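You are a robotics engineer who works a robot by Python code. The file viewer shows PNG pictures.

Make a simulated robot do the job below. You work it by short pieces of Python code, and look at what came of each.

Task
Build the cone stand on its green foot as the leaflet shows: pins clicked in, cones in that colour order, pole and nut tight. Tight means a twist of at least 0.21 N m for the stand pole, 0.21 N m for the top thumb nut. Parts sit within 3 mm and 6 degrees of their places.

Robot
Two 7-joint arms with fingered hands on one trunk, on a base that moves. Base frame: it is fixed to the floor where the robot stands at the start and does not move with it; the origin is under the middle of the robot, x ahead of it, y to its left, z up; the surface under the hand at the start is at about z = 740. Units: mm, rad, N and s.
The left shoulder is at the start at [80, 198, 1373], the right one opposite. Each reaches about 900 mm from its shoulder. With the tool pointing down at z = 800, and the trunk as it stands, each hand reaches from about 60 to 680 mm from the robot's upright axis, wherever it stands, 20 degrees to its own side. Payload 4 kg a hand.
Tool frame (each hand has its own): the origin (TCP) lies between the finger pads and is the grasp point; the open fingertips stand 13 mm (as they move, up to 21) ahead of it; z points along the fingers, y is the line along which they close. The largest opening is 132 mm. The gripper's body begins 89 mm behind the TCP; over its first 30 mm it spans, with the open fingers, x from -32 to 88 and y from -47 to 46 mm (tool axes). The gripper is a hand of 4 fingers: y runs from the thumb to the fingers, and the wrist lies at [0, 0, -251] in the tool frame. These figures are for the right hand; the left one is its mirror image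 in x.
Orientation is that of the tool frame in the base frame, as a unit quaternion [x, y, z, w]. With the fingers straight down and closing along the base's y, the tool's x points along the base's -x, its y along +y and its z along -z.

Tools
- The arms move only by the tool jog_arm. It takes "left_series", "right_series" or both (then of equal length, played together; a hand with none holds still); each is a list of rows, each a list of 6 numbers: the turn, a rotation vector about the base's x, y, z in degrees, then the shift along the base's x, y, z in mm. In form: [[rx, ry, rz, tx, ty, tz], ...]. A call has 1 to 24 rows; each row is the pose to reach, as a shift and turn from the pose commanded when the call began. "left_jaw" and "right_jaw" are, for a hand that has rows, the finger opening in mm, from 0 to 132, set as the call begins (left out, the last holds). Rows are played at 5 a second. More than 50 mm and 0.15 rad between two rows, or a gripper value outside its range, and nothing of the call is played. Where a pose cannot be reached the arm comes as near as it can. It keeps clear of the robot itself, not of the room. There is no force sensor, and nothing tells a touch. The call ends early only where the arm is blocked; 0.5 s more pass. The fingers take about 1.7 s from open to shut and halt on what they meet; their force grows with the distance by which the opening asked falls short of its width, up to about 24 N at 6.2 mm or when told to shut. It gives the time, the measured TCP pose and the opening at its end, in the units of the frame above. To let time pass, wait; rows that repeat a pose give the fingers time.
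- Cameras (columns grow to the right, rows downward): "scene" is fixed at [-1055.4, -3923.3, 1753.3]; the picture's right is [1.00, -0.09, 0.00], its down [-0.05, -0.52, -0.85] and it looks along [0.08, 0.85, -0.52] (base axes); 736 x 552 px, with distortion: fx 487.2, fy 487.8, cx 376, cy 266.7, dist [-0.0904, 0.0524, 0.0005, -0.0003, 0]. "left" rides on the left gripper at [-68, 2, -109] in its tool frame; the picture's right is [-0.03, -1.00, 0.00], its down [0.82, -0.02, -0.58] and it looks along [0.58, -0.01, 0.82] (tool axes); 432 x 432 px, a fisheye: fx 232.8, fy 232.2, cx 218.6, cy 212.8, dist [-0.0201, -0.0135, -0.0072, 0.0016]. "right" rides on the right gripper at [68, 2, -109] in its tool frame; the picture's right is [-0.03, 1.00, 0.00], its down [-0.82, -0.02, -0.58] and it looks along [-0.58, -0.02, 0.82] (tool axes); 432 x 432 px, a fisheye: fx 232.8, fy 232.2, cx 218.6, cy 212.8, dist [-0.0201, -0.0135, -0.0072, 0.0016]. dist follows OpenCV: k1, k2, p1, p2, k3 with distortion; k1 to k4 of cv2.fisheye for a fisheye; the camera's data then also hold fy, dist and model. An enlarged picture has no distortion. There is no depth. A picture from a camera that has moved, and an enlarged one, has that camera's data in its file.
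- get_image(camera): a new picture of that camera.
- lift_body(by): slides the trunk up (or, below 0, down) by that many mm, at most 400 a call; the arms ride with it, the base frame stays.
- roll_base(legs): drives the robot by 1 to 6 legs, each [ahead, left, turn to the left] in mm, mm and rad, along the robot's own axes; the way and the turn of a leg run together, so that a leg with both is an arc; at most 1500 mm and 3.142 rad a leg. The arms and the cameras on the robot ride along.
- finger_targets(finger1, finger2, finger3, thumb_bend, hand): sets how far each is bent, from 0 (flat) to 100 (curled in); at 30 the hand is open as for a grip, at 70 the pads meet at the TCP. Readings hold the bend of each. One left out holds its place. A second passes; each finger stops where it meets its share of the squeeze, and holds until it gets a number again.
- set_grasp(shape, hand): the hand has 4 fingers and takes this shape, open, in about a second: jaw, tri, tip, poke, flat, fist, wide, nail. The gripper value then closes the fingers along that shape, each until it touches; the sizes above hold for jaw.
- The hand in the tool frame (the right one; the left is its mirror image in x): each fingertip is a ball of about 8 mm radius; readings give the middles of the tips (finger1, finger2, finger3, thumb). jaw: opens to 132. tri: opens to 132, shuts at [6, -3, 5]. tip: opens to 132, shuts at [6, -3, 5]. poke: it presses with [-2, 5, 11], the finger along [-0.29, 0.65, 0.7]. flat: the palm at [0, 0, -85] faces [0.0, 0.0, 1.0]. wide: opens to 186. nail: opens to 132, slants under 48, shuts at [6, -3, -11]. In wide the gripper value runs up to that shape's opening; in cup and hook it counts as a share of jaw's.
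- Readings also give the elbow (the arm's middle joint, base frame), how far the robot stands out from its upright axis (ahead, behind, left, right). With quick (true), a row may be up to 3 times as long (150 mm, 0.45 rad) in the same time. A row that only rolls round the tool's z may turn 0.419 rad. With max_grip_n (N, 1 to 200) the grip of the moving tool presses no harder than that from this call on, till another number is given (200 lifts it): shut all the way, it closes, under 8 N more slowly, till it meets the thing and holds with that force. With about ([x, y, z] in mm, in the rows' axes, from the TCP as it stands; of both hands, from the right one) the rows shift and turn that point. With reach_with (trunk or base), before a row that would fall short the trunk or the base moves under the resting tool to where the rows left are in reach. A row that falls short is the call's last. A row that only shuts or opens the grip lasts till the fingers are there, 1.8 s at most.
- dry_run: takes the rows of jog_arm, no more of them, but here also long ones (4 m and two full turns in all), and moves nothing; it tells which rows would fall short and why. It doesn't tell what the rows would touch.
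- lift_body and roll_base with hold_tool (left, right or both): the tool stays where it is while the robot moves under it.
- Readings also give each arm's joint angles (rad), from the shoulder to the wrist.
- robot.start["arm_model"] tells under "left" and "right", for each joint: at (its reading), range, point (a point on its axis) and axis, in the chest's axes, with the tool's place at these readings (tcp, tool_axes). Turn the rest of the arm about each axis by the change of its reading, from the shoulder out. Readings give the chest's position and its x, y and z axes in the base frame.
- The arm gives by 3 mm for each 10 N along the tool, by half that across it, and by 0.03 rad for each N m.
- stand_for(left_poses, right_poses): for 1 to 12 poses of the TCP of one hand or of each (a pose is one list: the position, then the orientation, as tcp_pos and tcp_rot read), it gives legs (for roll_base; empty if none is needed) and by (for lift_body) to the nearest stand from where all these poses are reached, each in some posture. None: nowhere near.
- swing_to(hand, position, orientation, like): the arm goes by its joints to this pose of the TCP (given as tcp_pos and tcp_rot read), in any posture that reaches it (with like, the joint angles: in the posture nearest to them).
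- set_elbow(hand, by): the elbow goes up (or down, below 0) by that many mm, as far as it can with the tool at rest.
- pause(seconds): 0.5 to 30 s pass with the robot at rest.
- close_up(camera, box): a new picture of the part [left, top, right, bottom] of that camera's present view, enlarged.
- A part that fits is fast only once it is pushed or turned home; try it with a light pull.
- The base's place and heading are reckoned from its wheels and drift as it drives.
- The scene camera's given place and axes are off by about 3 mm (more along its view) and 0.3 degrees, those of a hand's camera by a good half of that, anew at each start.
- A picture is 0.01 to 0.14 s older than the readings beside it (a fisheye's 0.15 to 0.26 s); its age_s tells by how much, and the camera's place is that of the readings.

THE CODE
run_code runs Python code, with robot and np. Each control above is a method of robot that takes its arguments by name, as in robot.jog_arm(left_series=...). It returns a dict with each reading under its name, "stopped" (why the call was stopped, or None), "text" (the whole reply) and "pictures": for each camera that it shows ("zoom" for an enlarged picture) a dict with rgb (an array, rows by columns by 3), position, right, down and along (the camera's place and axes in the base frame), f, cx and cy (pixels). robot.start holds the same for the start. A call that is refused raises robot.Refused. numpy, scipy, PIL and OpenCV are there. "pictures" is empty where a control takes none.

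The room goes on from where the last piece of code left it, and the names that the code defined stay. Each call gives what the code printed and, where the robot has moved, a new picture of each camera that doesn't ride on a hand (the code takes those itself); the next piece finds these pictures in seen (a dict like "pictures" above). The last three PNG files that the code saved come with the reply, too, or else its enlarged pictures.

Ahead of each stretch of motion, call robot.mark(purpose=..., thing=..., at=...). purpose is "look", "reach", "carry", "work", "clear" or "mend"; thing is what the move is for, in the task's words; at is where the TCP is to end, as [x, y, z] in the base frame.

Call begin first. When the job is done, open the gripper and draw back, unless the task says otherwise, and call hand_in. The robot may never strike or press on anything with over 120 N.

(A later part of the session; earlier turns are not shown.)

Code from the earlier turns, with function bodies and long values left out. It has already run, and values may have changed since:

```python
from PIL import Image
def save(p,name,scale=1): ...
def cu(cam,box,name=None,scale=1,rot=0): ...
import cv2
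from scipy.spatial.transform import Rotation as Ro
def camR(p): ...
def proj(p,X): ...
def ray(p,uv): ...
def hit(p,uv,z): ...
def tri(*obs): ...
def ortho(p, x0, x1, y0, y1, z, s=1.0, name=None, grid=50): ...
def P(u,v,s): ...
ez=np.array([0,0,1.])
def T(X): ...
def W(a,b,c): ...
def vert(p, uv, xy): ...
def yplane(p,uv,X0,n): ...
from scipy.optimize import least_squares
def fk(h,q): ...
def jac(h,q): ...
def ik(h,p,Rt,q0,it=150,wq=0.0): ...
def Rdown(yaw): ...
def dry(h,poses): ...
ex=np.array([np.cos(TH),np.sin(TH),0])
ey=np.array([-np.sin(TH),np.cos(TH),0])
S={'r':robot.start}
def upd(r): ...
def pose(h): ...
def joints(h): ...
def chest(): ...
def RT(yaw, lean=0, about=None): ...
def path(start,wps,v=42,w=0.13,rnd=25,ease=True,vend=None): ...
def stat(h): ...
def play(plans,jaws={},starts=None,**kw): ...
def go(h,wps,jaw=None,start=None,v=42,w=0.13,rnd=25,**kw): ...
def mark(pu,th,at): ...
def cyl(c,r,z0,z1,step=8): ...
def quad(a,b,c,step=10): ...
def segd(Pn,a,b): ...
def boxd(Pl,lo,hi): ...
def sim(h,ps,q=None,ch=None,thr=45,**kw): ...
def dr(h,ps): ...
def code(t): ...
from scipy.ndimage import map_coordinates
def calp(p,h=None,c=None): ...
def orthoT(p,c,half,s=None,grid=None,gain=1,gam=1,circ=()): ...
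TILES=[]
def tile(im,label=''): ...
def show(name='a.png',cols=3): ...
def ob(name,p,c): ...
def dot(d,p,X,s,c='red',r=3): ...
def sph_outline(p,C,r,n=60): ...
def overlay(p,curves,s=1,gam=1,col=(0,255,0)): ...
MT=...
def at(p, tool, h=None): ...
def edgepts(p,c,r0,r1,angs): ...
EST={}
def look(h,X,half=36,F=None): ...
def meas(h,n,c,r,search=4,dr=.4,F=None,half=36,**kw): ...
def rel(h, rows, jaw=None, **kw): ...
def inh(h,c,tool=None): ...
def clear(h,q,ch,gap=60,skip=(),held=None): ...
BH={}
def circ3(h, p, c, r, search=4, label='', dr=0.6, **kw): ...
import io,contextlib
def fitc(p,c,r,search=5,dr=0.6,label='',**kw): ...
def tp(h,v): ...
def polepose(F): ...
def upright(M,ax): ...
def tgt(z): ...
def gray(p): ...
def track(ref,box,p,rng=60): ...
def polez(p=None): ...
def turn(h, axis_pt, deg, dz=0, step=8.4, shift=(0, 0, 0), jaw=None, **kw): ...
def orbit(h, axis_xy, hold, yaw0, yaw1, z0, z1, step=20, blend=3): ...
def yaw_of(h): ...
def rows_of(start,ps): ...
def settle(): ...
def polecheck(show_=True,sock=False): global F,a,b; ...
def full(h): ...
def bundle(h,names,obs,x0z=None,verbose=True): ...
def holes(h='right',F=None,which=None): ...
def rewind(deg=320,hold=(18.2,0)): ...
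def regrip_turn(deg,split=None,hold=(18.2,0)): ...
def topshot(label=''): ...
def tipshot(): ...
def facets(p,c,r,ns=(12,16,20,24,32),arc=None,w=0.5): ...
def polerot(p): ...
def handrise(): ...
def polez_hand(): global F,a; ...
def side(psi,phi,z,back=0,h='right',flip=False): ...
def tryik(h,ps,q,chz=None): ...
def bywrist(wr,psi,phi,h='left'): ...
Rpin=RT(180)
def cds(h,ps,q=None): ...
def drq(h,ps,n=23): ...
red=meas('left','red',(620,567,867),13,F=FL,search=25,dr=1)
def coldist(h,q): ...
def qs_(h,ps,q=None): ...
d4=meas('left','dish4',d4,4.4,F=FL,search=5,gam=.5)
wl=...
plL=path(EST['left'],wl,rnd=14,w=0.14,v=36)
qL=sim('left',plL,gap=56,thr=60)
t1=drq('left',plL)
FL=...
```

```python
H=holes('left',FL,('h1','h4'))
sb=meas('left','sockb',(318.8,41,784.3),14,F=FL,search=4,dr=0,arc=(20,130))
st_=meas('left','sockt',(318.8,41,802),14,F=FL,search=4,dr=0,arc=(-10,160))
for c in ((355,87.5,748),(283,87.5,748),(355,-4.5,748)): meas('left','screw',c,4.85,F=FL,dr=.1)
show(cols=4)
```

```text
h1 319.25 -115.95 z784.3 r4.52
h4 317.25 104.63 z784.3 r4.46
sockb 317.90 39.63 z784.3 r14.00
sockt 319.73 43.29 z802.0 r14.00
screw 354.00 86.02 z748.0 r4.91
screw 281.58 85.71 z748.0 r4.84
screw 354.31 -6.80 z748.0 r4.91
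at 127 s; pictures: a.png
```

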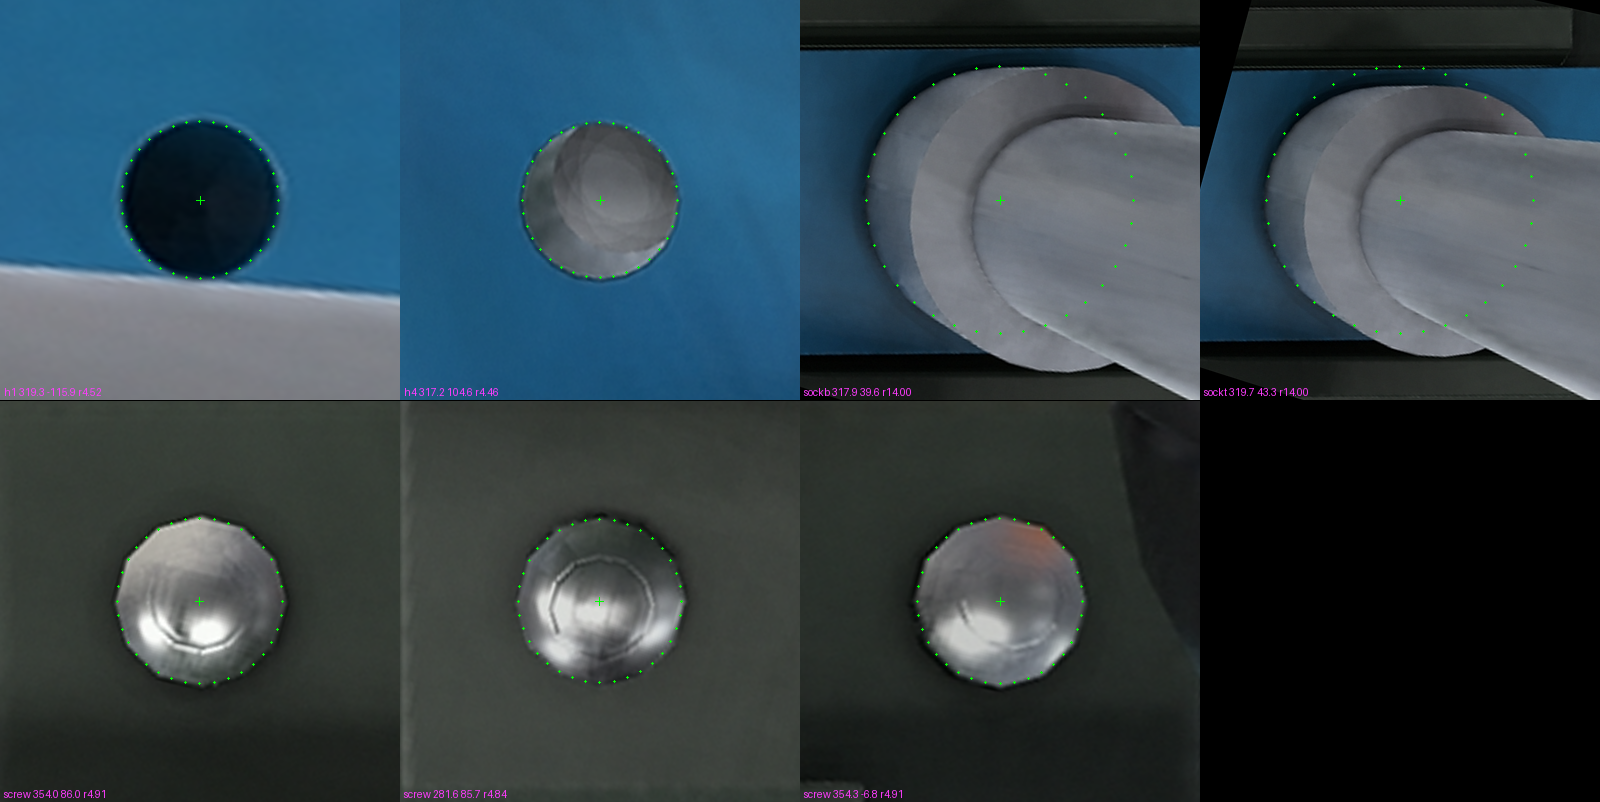

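```python
PC=np.array([317.9,39.6])
g=side(80,52,807.8,1,'left')
pl=path(EST['left'],[g],v=6,w=0.04)
play({'left':pl},{'left':44},{'left':EST['left']})
FL=full('left');print(T(EST['left'][0]),T(g[0]))
sb=meas('left','sockb',(317.9,39.6,784.3),14,F=FL,search=4,dr=0,arc=(25,135));TILES.clear()
tipc=tp('left',(0,0,5));print('tips mid',tipc,'lower',tp('left',(18,0,5)),'upper',tp('left',(-18,0,5)))
save(FL,'b.png',2);save(look('scene',W(318,50,810),15),'c.png',1.5)
```

```text
left T [321.06  43.69 812.1 ] yaw 80.43 z [ -7.59 -44.58 -35.19] gap 43.7 q [ 0.   -0.8   0.6   1.31  1.42 -1.7   0.05] chest [ 135.24   42.08 1424.  ] t 128.4 None
[320.27  45.16 812.67] [318.76  44.47 810.88]
sockb 318.04 40.99 z784.3 r14.00
tips mid [319.62  41.27 809.6 ] lower [321.47  52.17 795.39] upper [317.77  30.37 823.81]
at 129 s; pictures: scene, b.png, c.png
```

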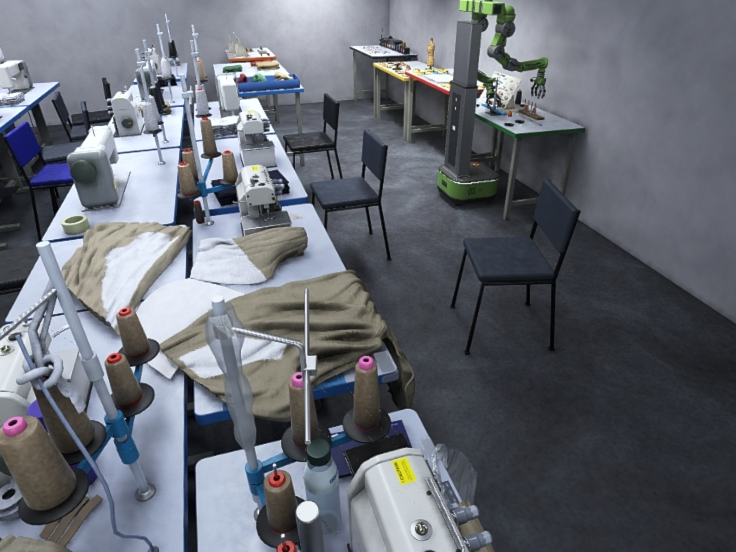

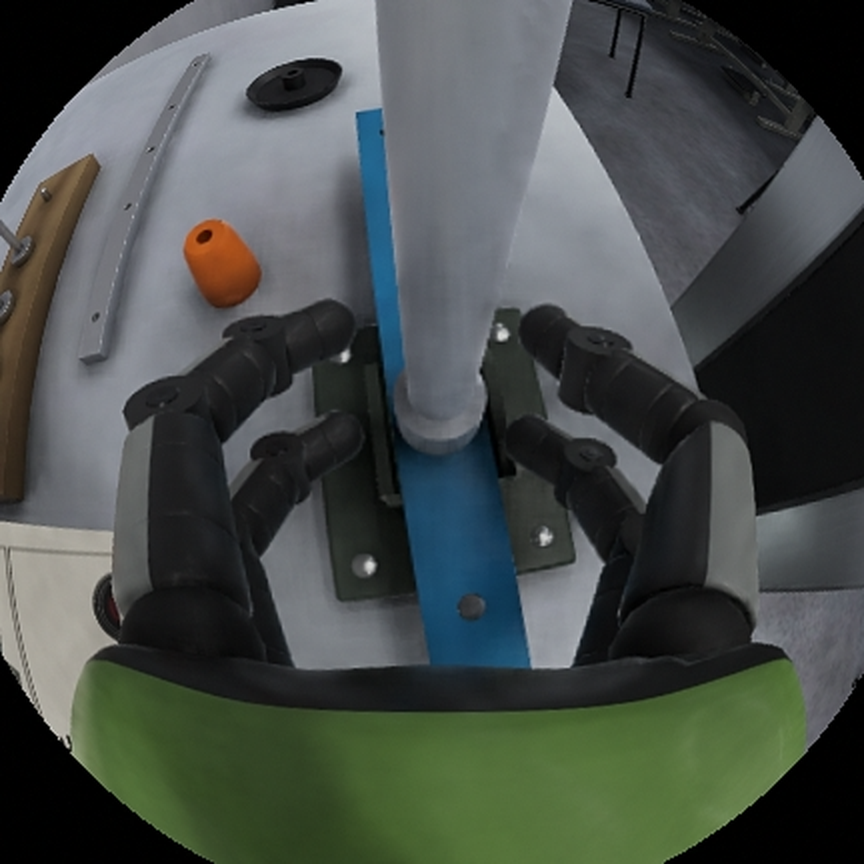

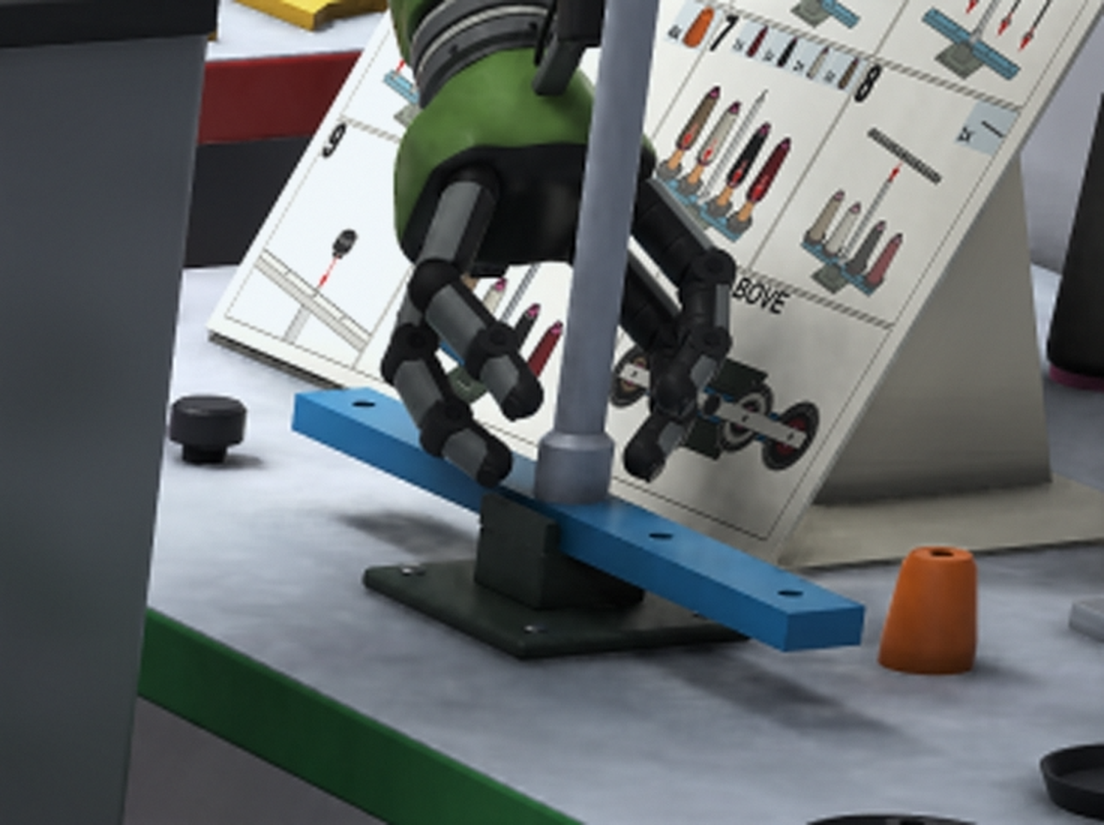

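```python
mark('work','stand pole',side(45,52,808,1,'left')[0])
rel('left',[[-1.4,0.7,-0.7]],jaw=0)
rel('left',[[0,0,0]],jaw=0)
r=upd(robot.pause(seconds=1.5));print(r['left_fingertips'],r['left_bend'],r['left_finger_gap'])
FL=full('left');sb=meas('left','sockb',sb,14,F=FL,search=4,dr=0,arc=(25,135));TILES.clear()
print('tips mid',tp('left',(0,0,5)))
def unwrap(p,c,z0=850,z1=900,r=9.5,a0=-20,a1=160):
    an=np.radians(np.arange(a0,a1,0.5));zz=np.arange(z1,z0,-0.25)
    X=W(c[0],c[1],0)+(np.cos(an)[None,:,None]*ex+np.sin(an)[None,:,None]*ey)*r+zz[:,None,None]*ez
    uv=proj(p,X).astype(np.float32);return cv2.remap(p['rgb'],uv[...,0],uv[...,1],cv2.INTER_CUBIC)
def uw(c):
    p=look('left',W(c[0],c[1],880),62,F=FL);u=unwrap(p,c).astype(np.float32).mean(-1)
    return p,u-cv2.GaussianBlur(u,(0,0),14)
pU0,U0=uw(sb);SZ=[look('scene',W(318,41,800),15)]
tile(Image.fromarray(np.clip(128+U0*14,0,255).astype(np.uint8)).convert('RGB'));tile(pU0);tile(look('left',W(318,41,808),60,F=FL));show()
save(look('scene',W(318,50,810),15),'c.png',1.5)
```

```text
left T [321.1   46.14 811.  ] yaw 80.43 z [ -7.59 -44.58 -35.19] gap 11.0 q [ 0.02 -0.79  0.59  1.31  1.42 -1.71  0.04] chest [ 135.15   42.1  1424.  ] t 130.2 None
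left T [319.68  45.75 810.9 ] yaw 80.24 z [ -7.48 -44.22 -35.67] gap 9.4 q [ 0.   -0.8   0.59  1.31  1.41 -1.7   0.05] chest [ 135.02   41.1  1425.2 ] t 130.9 None
[[-17.9, 8.5, 4.4], [17.9, 13.8, 5.8], [18.4, -15.5, 4.5], [-18.8, -9.6, 5.5]] [70.0, 67.0, 66.0, 68.0] 9.5
sockb 316.13 38.06 z784.3 r14.00
tips mid [318.15  42.22 808.53]
at 133 s; pictures: scene, a.png, c.png
```

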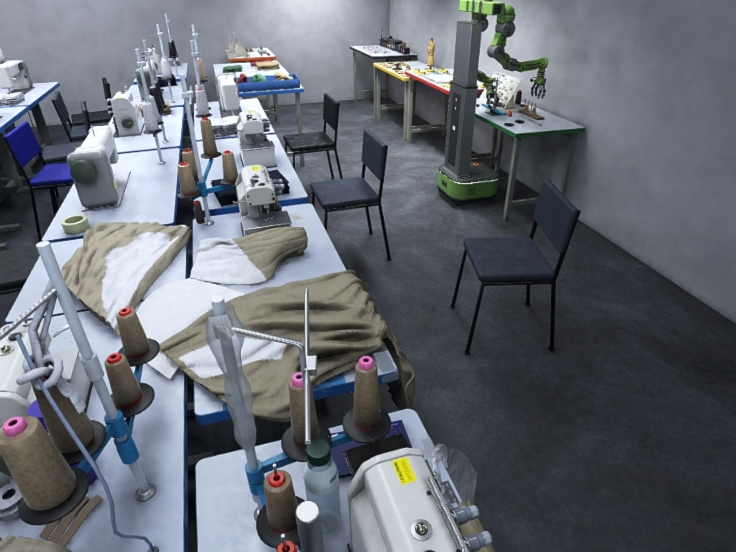

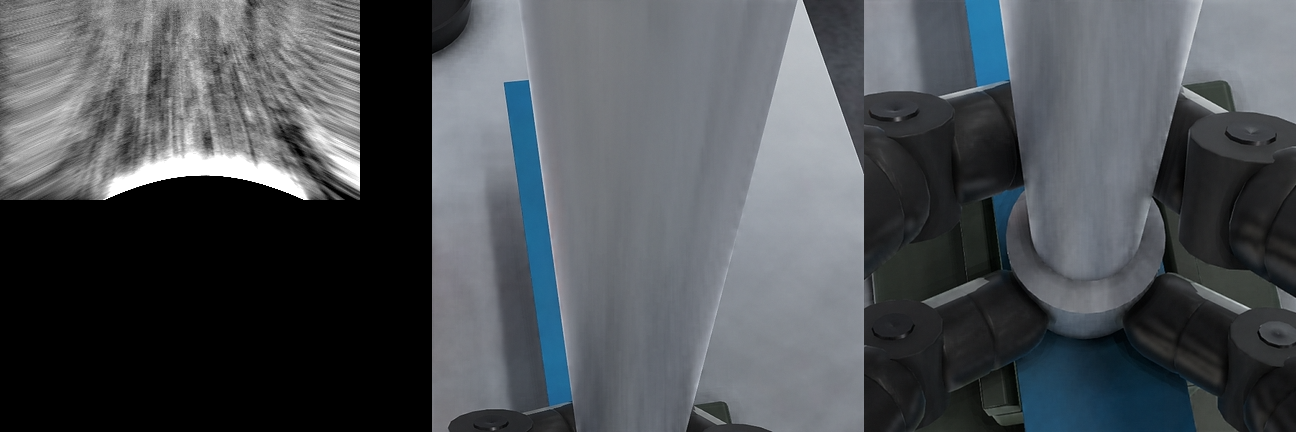

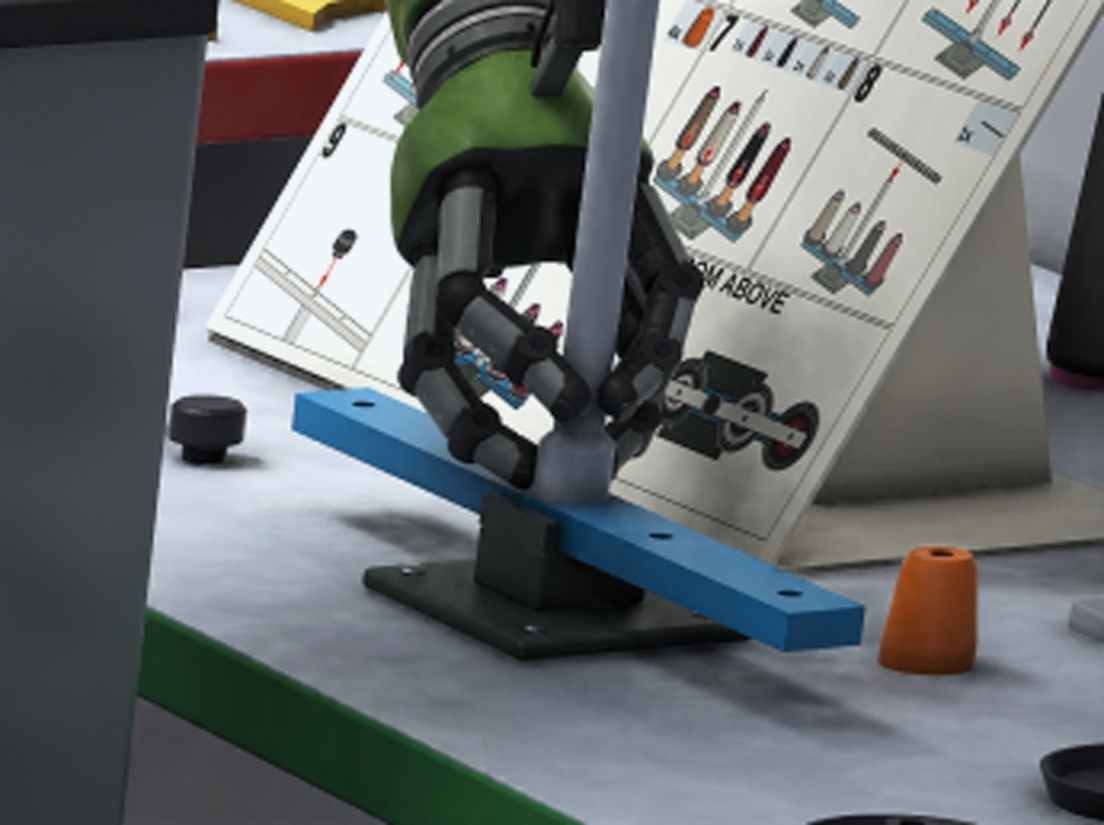

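```python
def pole_from_h4():
    c=meas('left','h4',BH['h4'],4.5,F=FL,search=4);TILES.clear();return c+[0.55,-64.9,0]
pc0=pole_from_h4();print(pc0)
def uw(c):
    p=look('left',W(c[0],c[1],865),50,F=FL);y=yaw_of('left')
    u=unwrap(p,c,842,892,a0=y-50,a1=y+50).astype(np.float32).mean(-1)
    return p,u-cv2.GaussianBlur(u,(0,0),14),y
pU0,U0,y0=uw(pc0)
turn('left',W(*pc0),-35,step=4)
FL=full('left');pc1=pole_from_h4();print(pc1,S['r']['left_fingertips'])
pU1,U1,y1=uw(pc1);SZ.append(look('scene',W(318,41,800),15))
def slip(U0,U1):
    m=cv2.matchTemplate(U1,U0[20:-20,65:135].copy(),cv2.TM_CCOEFF_NORMED);j,i=np.unravel_index(np.argmax(m),m.shape);print('texture shift in hand %.1f deg'%((i-65)*.5),j-20,m.max())
slip(U0,U1);print(y0,y1)
for U in (U0,U1): tile(Image.fromarray(np.clip(128+U*14,0,255).astype(np.uint8)).convert('RGB').resize((432,432)))
tile(look('left',W(318,41,808),60,F=FL));show()
save(look('scene',W(318,50,810),15),'c.png',1.5)
```

```text
h4 316.77 106.17 z784.3 r4.46
[317.32  41.27 784.3 ]
left T [324.52  44.03 810.4 ] yaw 46.64 z [-30.47 -31.88 -36.59] gap 9.3 q [-0.23 -0.5   0.64  1.05  1.45 -2.11  0.09] chest [ 135.24   41.15 1425.2 ] t 135.3 None
h4 316.87 105.20 z784.3 r4.10
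[317.42  40.3  784.3 ] [[-17.9, 8.1, 3.6], [18.0, 12.0, 3.0], [18.4, -15.5, 4.5], [-20.1, -11.1, 4.8]]
texture shift in hand 20.5 deg -20 0.3128274
80.42310532513953 46.62615450323361
at 136 s; pictures: scene, a.png, c.png
```

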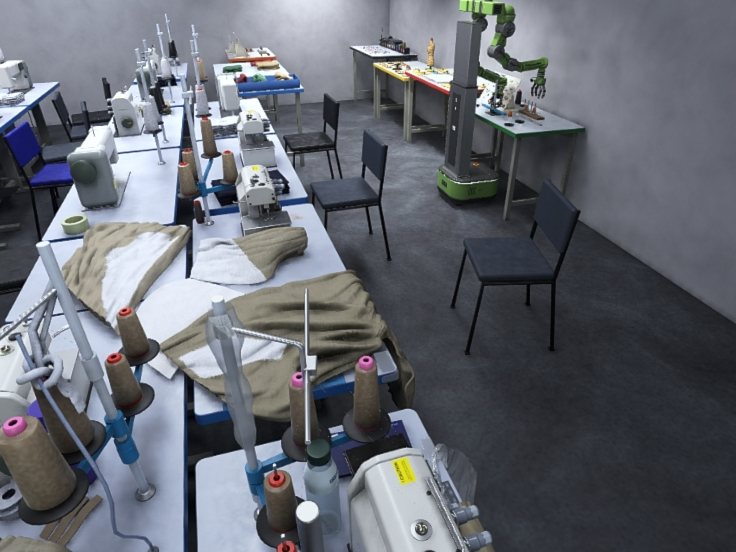

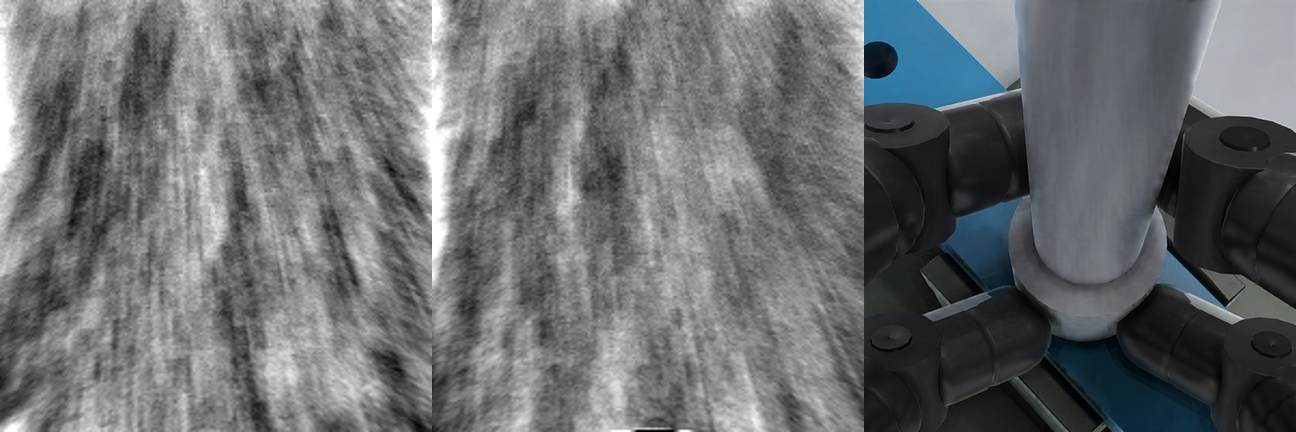

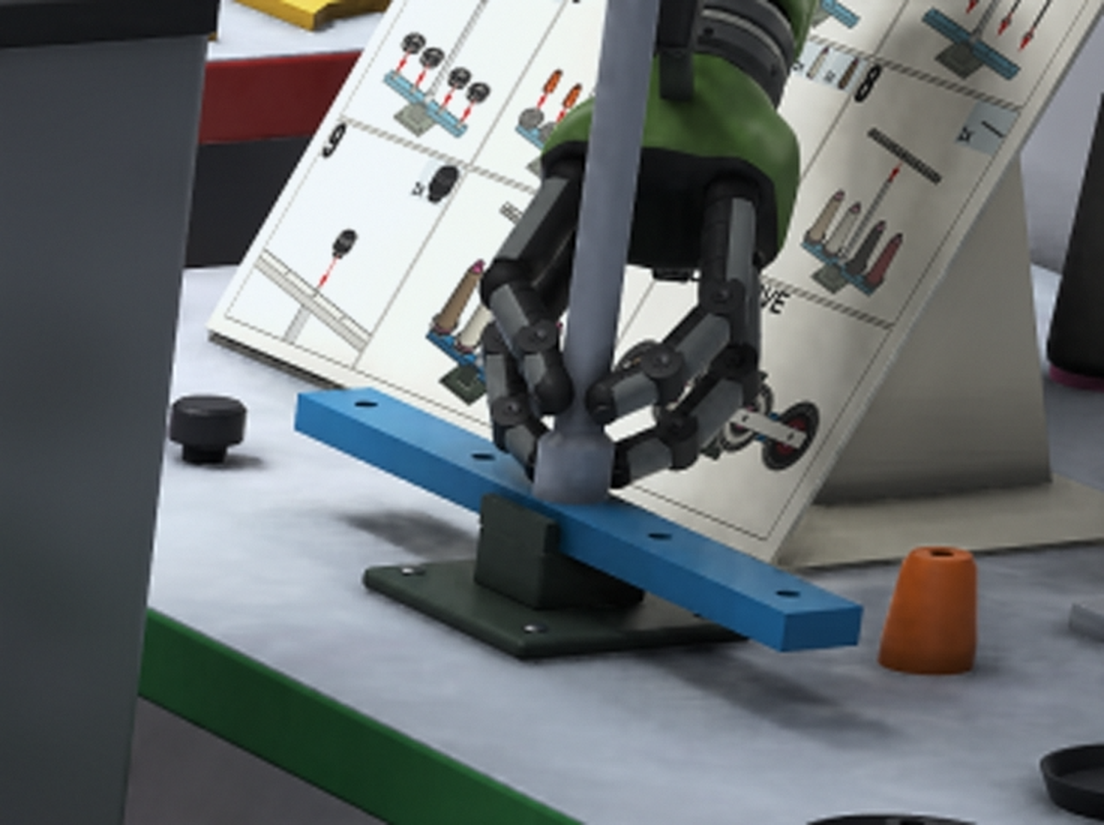

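```python
def axisfit(p,c0,r,zs,w=14):
    # vertical cylinder from its two outline edges
    g=cv2.GaussianBlur(p['rgb'].astype(np.float32),(0,0),1.0);o=T(p['position'])
    def edges(c):
        d=np.array(c[:2])-o[:2];L=np.linalg.norm(d);d/=L;n=np.array([-d[1],d[0]]);al=np.arcsin(r/L);out=[]
        for s in (-1,1):
            t=np.array(c[:2])+r*(s*np.cos(al)*n-np.sin(al)*d);out.append(proj(p,np.array([W(t[0],t[1],z) for z in zs])))
        return out
    pts=[]
    for s,E in enumerate(edges(c0)):
        tn=E[-1]-E[0];tn/=np.linalg.norm(tn);nn=np.array([-tn[1],tn[0]]);k=np.arange(-w,w+.1,.5)
        for e in E:
            if not(w<e[0]<431-w and 3<e[1]<428): continue
            uv=e+k[:,None]*nn;d=np.linalg.norm(np.stack([np.gradient(map_coordinates(g[...,j],[uv[:,1],uv[:,0]],order=1)) for j in range(3)]),axis=0)
            pts.append((s,uv[np.argmax(d)]))
    def res(c):
        o_=[]
        for s,uv in pts:
            d=T(ray(p,uv)[1])[:2];d/=np.linalg.norm(d);v=c-o[:2];o_.append(abs(d[0]*v[1]-d[1]*v[0])-r)
        return o_
    s_=least_squares(res,np.array(c0[:2],float),loss='soft_l1',f_scale=0.1);return s_.x,np.median(np.abs(s_.fun))
Us=[]
for p_,y_ in ((pU0,y0),(pU1,y1)):
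    c,e=axisfit(p_,(318,41),9.5,np.linspace(835,880,30),w=30);print(c,e)
    u=unwrap(p_,c,835,885,a0=y_-60,a1=y_+60).astype(np.float32).mean(-1);u=u-cv2.GaussianBlur(u,(0,0),14);Us.append(u)
    tile(Image.fromarray(np.clip(128+u*14,0,255).astype(np.uint8)).convert('RGB').resize((600,500)))
m=cv2.matchTemplate(Us[1],Us[0][25:-25,75:165].copy(),cv2.TM_CCOEFF_NORMED);j,i=np.unravel_index(np.argmax(m),m.shape);print('shift',(i-75)*.5,j-25,m.max())
show()
print(track(SZ[0],(348,245,390,272),SZ[1],8))
```

```text
[317.23  41.67] 0.029043412603375174
[317.68  42.52] 0.09074730325281344
shift -0.5 -16 0.9243308
(array([0.71, 2.37]), np.float32(0.64444095))
at 136 s; pictures: a.png
```

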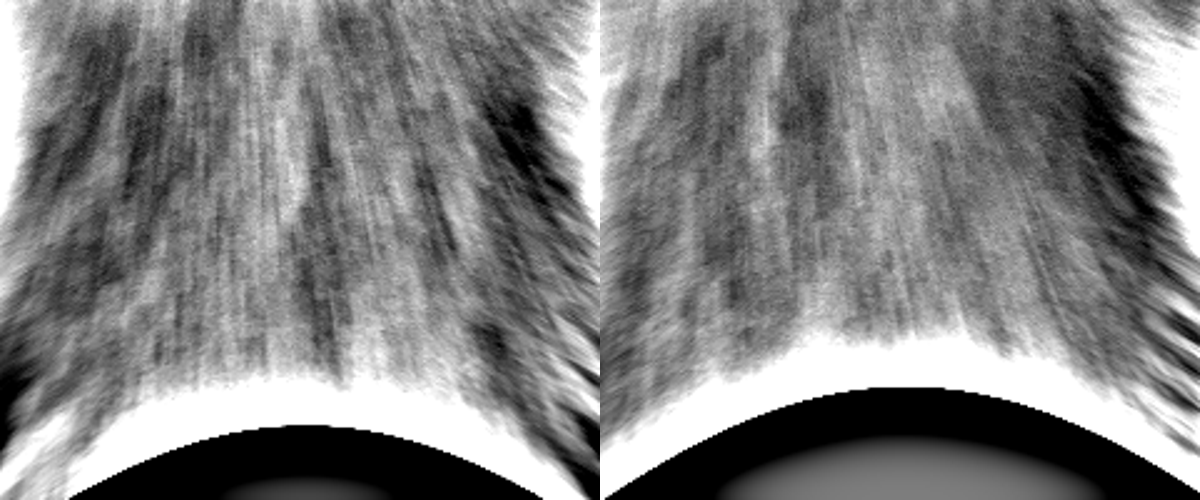

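```python
def farshots(h,boxes): return [cu(h,b) for b in boxes]
def rot_between(A,B,Rcam):
    # small camera turn (base axes, deg) from tracked far points
    va=[];vb=[]
    for pa,pb in zip(A,B):
        ga=cv2.cvtColor(pa['rgb'],cv2.COLOR_RGB2GRAY);gb=cv2.cvtColor(pb['rgb'],cv2.COLOR_RGB2GRAY)
        pt=cv2.goodFeaturesToTrack(ga,150,0.03,8)
        p2,ok,err=cv2.calcOpticalFlowPyrLK(ga,gb,pt,None,winSize=(31,31),maxLevel=4);p1,ok2,_=cv2.calcOpticalFlowPyrLK(gb,ga,p2,None,winSize=(31,31),maxLevel=4)
        good=(ok[:,0]>0)&(np.linalg.norm(p1-pt,axis=2)[:,0]<0.4)
        for u,v in zip(pt[good,0],p2[good,0]):
            f=lambda p,u:(lambda d:d/np.linalg.norm(d))(np.array([(u[0]-p['cx'])/p['f'],(u[1]-p['cy'])/p['f'],1]))
            va.append(Rcam.T@f(pa,u));vb.append(Rcam.T@f(pb,v))
    return np.array(va),np.array(vb)
save(FL,'b.png',2)
BX=[[250,0,330,70]]
A0=farshots('left',BX);RC=camR(FL);FLa=FL
save(A0[0],'a.png',2)
```

```text
at 136 s; pictures: b.png, a.png
```

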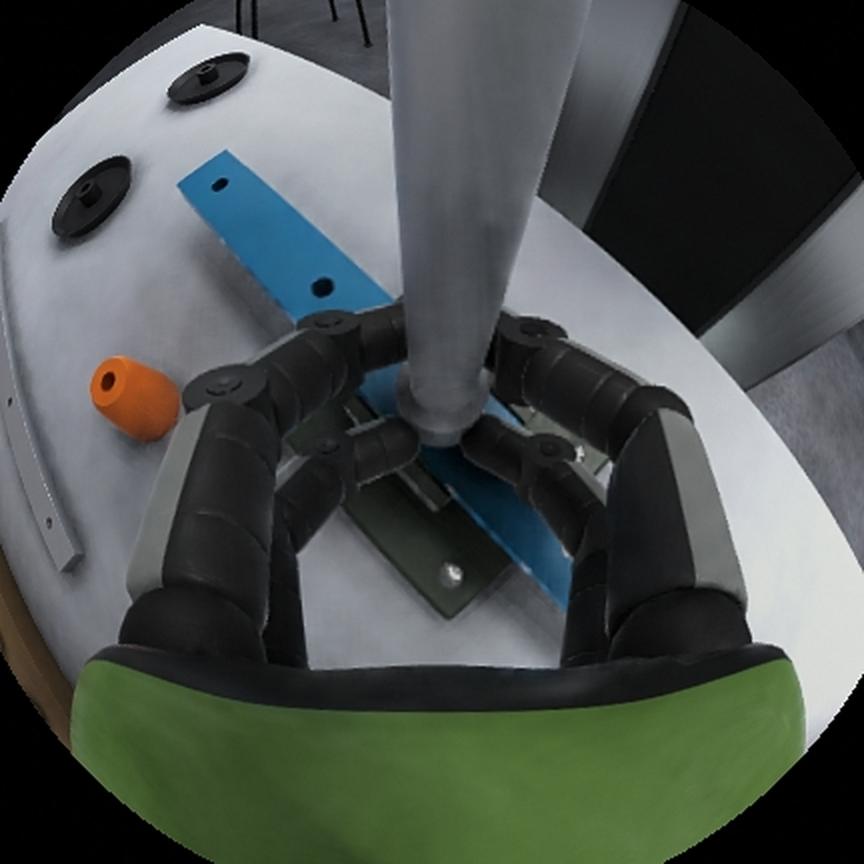

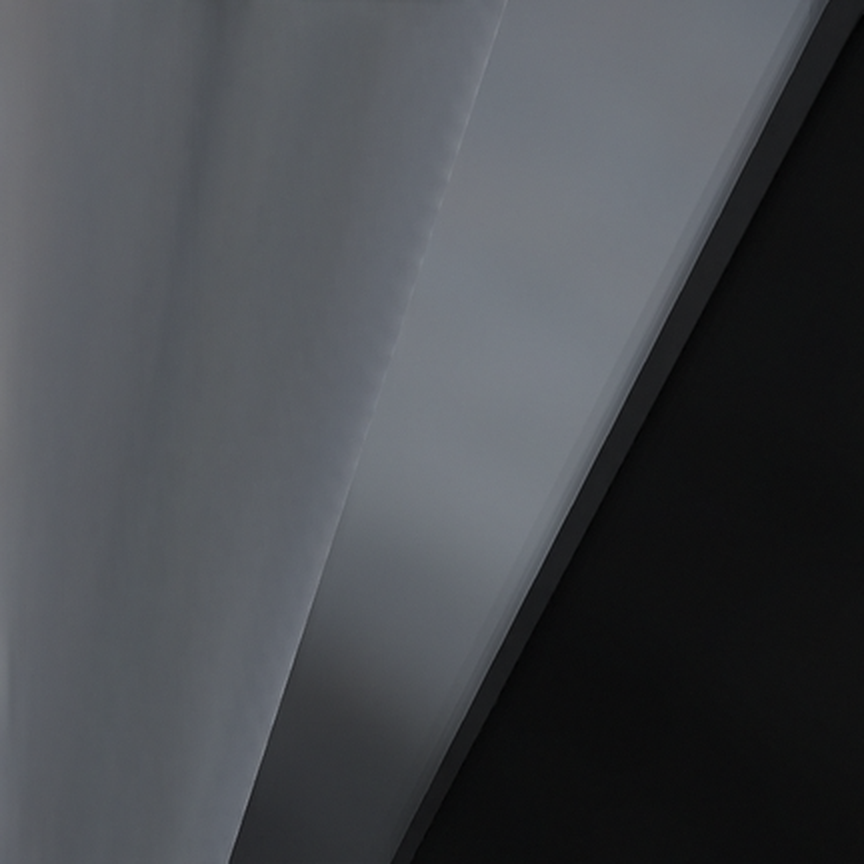

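```python
LM={'h1':((319.5,-114.5,784.3),4.5,1),'h2':((319,-24,784.3),4.5,1),'or1':((414,-64,781),4.4,1),'d1':((385.5,-259,759.5),4.4,.5),'d2':((255,-319,759.5),4.4,.5),'g5':((501,-58,751),2.9,1),'s':((354.5,87,748),4.9,1)}
def lms(h,F,LM,search=8):
    o={}
    for n,(c,r,gm) in LM.items():
        p=look(h,W(*c),24,F=F)
        with contextlib.redirect_stdout(io.StringIO()): q=fitc(p,c,r,search,.15,n,gam=gm)
        o[n]=(q,F['tool'][1].T@ray(p,proj(p,W(*q)))[1])
    return o
def motion(h,A,B,tool):
    def res(v):
        M=Ro.from_rotvec(v[3:]/1000).as_matrix()@tool[1];o=tool[0]+v[:3]+M@MT[h][0]
        return np.concatenate([(lambda d:d/np.linalg.norm(d))(M.T@(W(*A[n][0])-o))-B[n][1] for n in A])*1000
    s_=least_squares(res,np.zeros(6),loss='soft_l1',f_scale=0.5);print('shift',T(s_.x[:3]),'turn mrad (table axes)',T(s_.x[3:]),'res',np.linalg.norm(s_.fun.reshape(-1,3),axis=1));return s_.x
A=lms('left',FL,LM);toolA=EST['left'];print({n:v[0] for n,v in A.items()})
rel('left',[[0,0,0]],jaw=44)
FL=full('left');B=lms('left',FL,{n:(A[n][0],)+LM[n][1:] for n in A},5)
motion('left',A,B,toolA);show(cols=7)
polez();
```

```text
{'h1': array([ 318.59, -113.04,  784.3 ]), 'h2': array([318.29, -22.74, 784.3 ]), 'or1': array([412.75, -63.07, 781.  ]), 'd1': array([ 384.22, -258.23,  759.5 ]), 'd2': array([ 250.76, -316.11,  759.5 ]), 'g5': array([501.05, -57.03, 751.  ]), 's': array([353.96,  88.59, 748.  ])}
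left T [322.53  43.87 809.5 ] yaw 45.09 z [-31.93 -32.17 -35.05] gap 44.4 q [-0.22 -0.47  0.63  1.02  1.48 -2.14  0.08] chest [ 136.55   40.14 1423.8 ] t 137.5 None
shift [-1.74  0.1  -0.46] turn mrad (table axes) [-29.04  18.67 -19.57] res [1.31 0.2  0.24 0.18 0.46 0.24 0.55]
socket bottom z 783.69 [-1.95 21.43] 0.81
at 138 s; pictures: scene
```

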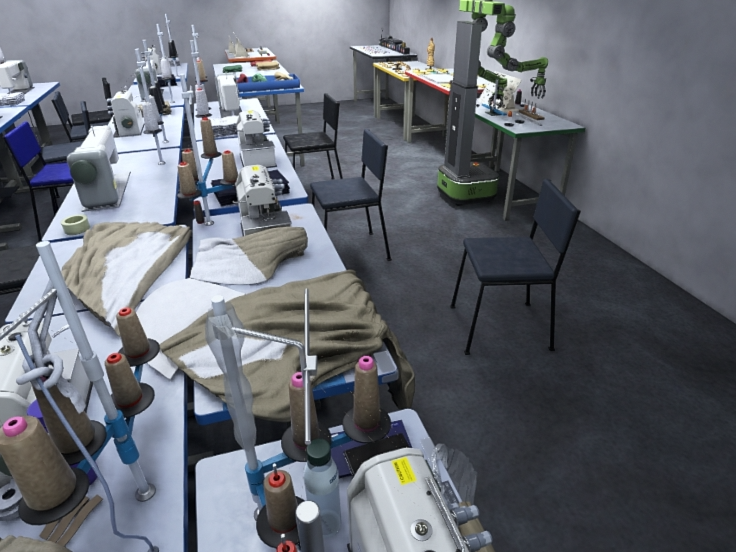

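```python
F=full('right')
def pinmeas(h,i,F,search=4):
    c=meas(h,'pin%dcol'%i,(599,(-138,-88,-38,12.2)[i],767.3),11.75,F=F,search=search,half=24,dr=.2)
    t=meas(h,'pin%dtop'%i,(c[0],c[1],855),2.0,F=F,search=2.5,dr=.3,half=24);return c,t
c0,t0_=pinmeas('right',0,F);show()
wl=[side(47,48,850,25,'left'),side(48,38,915,70,'left'),(W(440,150,1000),RT(25))]
plL=path(EST['left'],wl,rnd=14,v=36);sim('left',plL,gap=44,thr=60);print(drq('left',plL));qs_('left',plL)
gp=W(c0[0],c0[1],868)-Rpin@np.array([18,0,5.])
plR=path(EST['right'],[(gp+[0,0,12],Rpin),(gp,Rpin)],v=10,rnd=4);print(len(plR))
```

```text
pin0col 600.26 -138.01 z767.3 r11.83
pin0top 598.10 -137.75 z855.0 r1.85
left 11 rows; ik err 0.2 q [-0.37 -0.84  1.08  1.76  1.12 -2.66  0.35] {'leaflet': (23, 'wrist', 0), 'pole': (11, 'fing', 0), 'bar': (15, 'fing', 0)}
every row is in reach
-0.19/-0.54/102 -0.16/-0.64/95 -0.13/-0.73/90 -0.12/-0.81/88 -0.15/-0.84/91 -0.19/-0.86/97 -0.24/-0.87/102 -0.28/-0.87/108 -0.33/-0.86/113 -0.36/-0.85/116 -0.37/-0.84/117
7
at 138 s; pictures: scene, a.png
```

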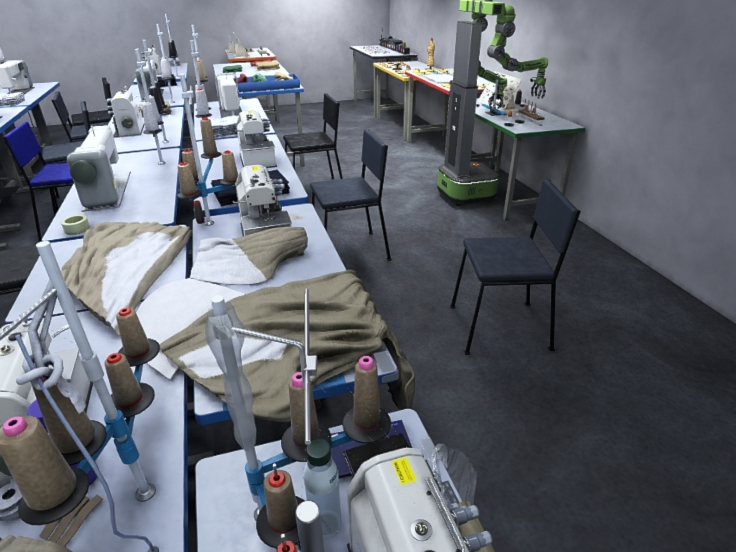

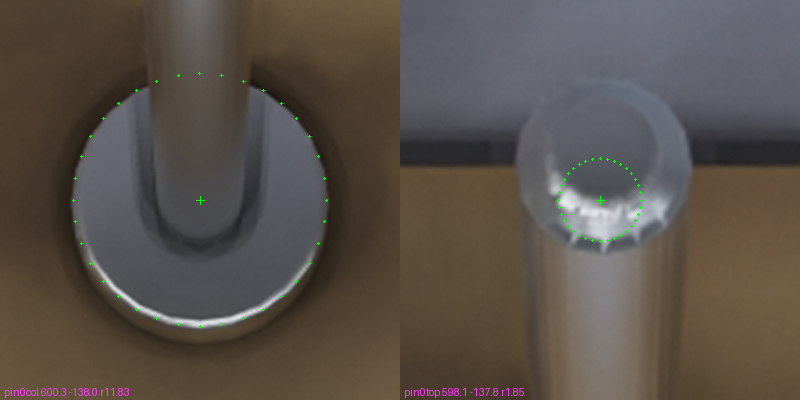

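```python
gp=W(c0[0]-0.3,c0[1],842.5)-Rpin@np.array([18,0,5.])
plR=path(EST['right'],[(gp+[0,0,38],Rpin),(gp,Rpin)],v=8,rnd=4);print(len(plR))
mark('reach','pin',gp)
play({'left':plL,'right':plR},{'left':26,'right':26},{'left':EST['left'],'right':EST['right']})
F=full('right');c0,t0_=pinmeas('right',0,F);print(inh('right',c0),inh('right',[c0[0],c0[1],842.5]),S['r']['right_fingertips'])
p=look('right',W(c0[0],c0[1],845),40,F=F)
def pinline(h,p,c):
    pp,M=EST[h];sx=1 if h=='right' else -1
    an=np.linspace(0,2*np.pi,24);U=np.cos(an)[:,None]*ex+np.sin(an)[:,None]*ey
    return overlay(p,[proj(p,W(c[0],c[1],c[2]+85.5)+4*U),proj(p,pp+M@np.array([18*sx,0,5.]))],gam=.8)
tile(pinline('right',p,c0));show()
```

```text
11
left T [442.54 149.52 999.4 ] yaw 24.85 z [  0.23   0.02 -57.3 ] gap 25.6 q [-0.38 -0.83  1.06  1.76  1.11 -2.65  0.35] chest [ 136.3   40.4 1425.1] t 141.3 None
right T [ 618.26 -137.24  847.8 ] yaw -179.99 z [ -0.13  -0.1  -57.3 ] gap 26.0 q [-0.04 -0.2   0.9   0.81  2.57  1.82  1.05] chest [ 136.3   40.4 1425.1] t 141.3 None
pin0col 600.17 -137.11 z767.3 r11.87
pin0top 599.74 -136.90 z855.0 r2.00
[17.96 -0.47 79.62] [18.2  -0.59  4.42] [[17.9, 20.7, 5.3], [-17.8, 20.9, 4.7], [-17.7, -21.3, 5.1], [17.5, -21.0, 5.0]]
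at 142 s; pictures: scene, a.png
```

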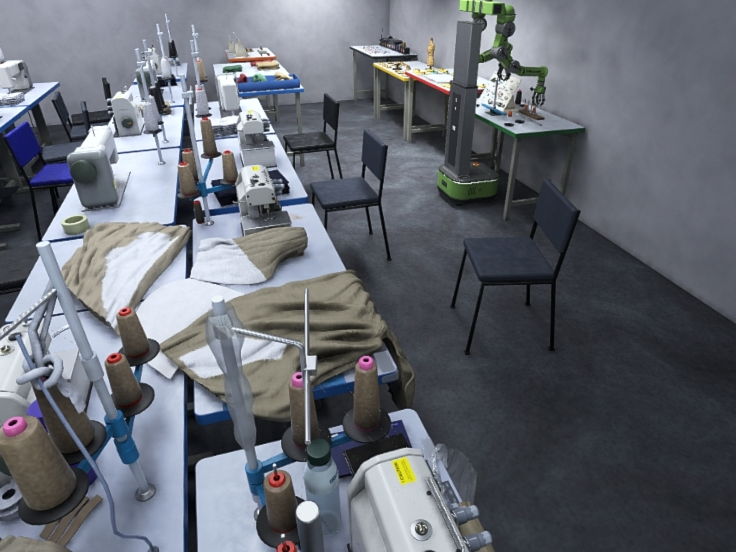

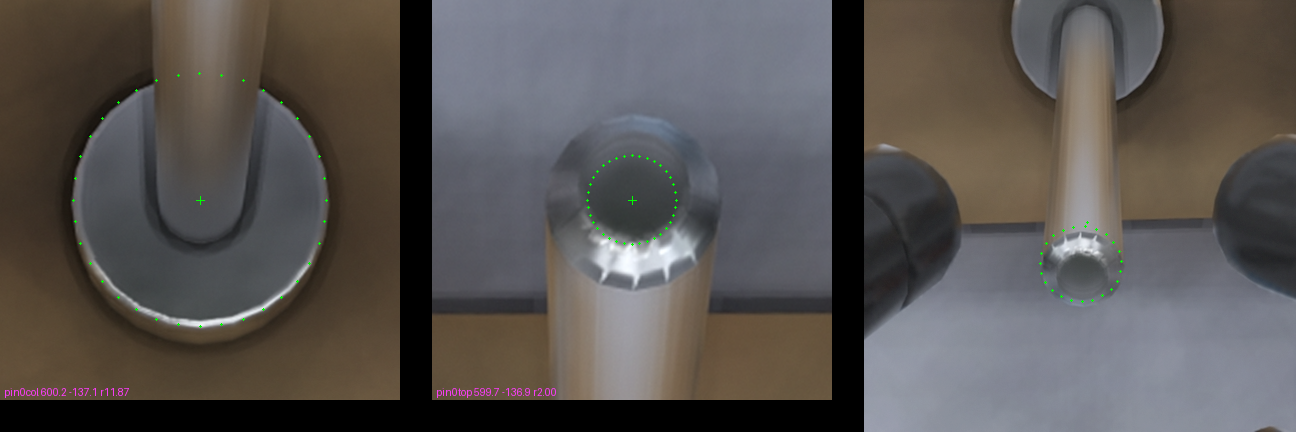

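```python
rel('right',[[0,0,0]],jaw=0)
r=upd(robot.pause(seconds=0.8));print(r['right_fingertips'])
mark('carry','pin',W(337,-114,870))
rel('right',[[0,0,4],[0,0,14],[0,0,28],[0,0,40]])
F=full('right');print(S['r']['right_fingertips'])
def heldpin(h,F,guess):
    c=tp(h,guess);p=look(h,W(*c),26,F=F);c=circ3(h,p,c,11.85,6,'collar',dr=.5)
    return c
cc=heldpin('right',F,(18,-.5,79));print(inh('right',cc))
tile(pinline('right',look('right',W(cc[0],cc[1],cc[2]+80),40,F=F),cc));show()
Sp=look('scene',W(600,-138,810),15);save(Sp,'c.png',1.5)
```

```text
right T [ 618.26 -137.24  847.4 ] yaw -179.99 z [ -0.25  -0.2  -57.3 ] gap 0.9 q [-0.04 -0.2   0.9   0.81  2.57  1.82  1.05] chest [ 136.49   40.35 1425.1 ] t 143.3 None
[[17.6, 9.1, 5.0], [-17.6, 4.9, 4.5], [-17.9, -6.4, 4.1], [17.4, -8.3, 5.2]]
right T [ 617.07 -137.07  887.2 ] yaw -179.99 z [ -0.13  -0.1  -57.3 ] gap 0.0 q [-0.04 -0.27  1.02  0.86  2.5   1.96  0.98] chest [ 136.2    40.42 1425.1 ] t 145.4 None
[[17.6, 9.1, 5.0], [-18.2, 4.0, 4.5], [-17.9, -6.4, 4.1], [18.1, -7.1, 5.0]]
collar 597.47 -137.79 z808.2 r11.64
[18.45 -0.51 82.43]
at 146 s; pictures: scene, a.png, c.png
```

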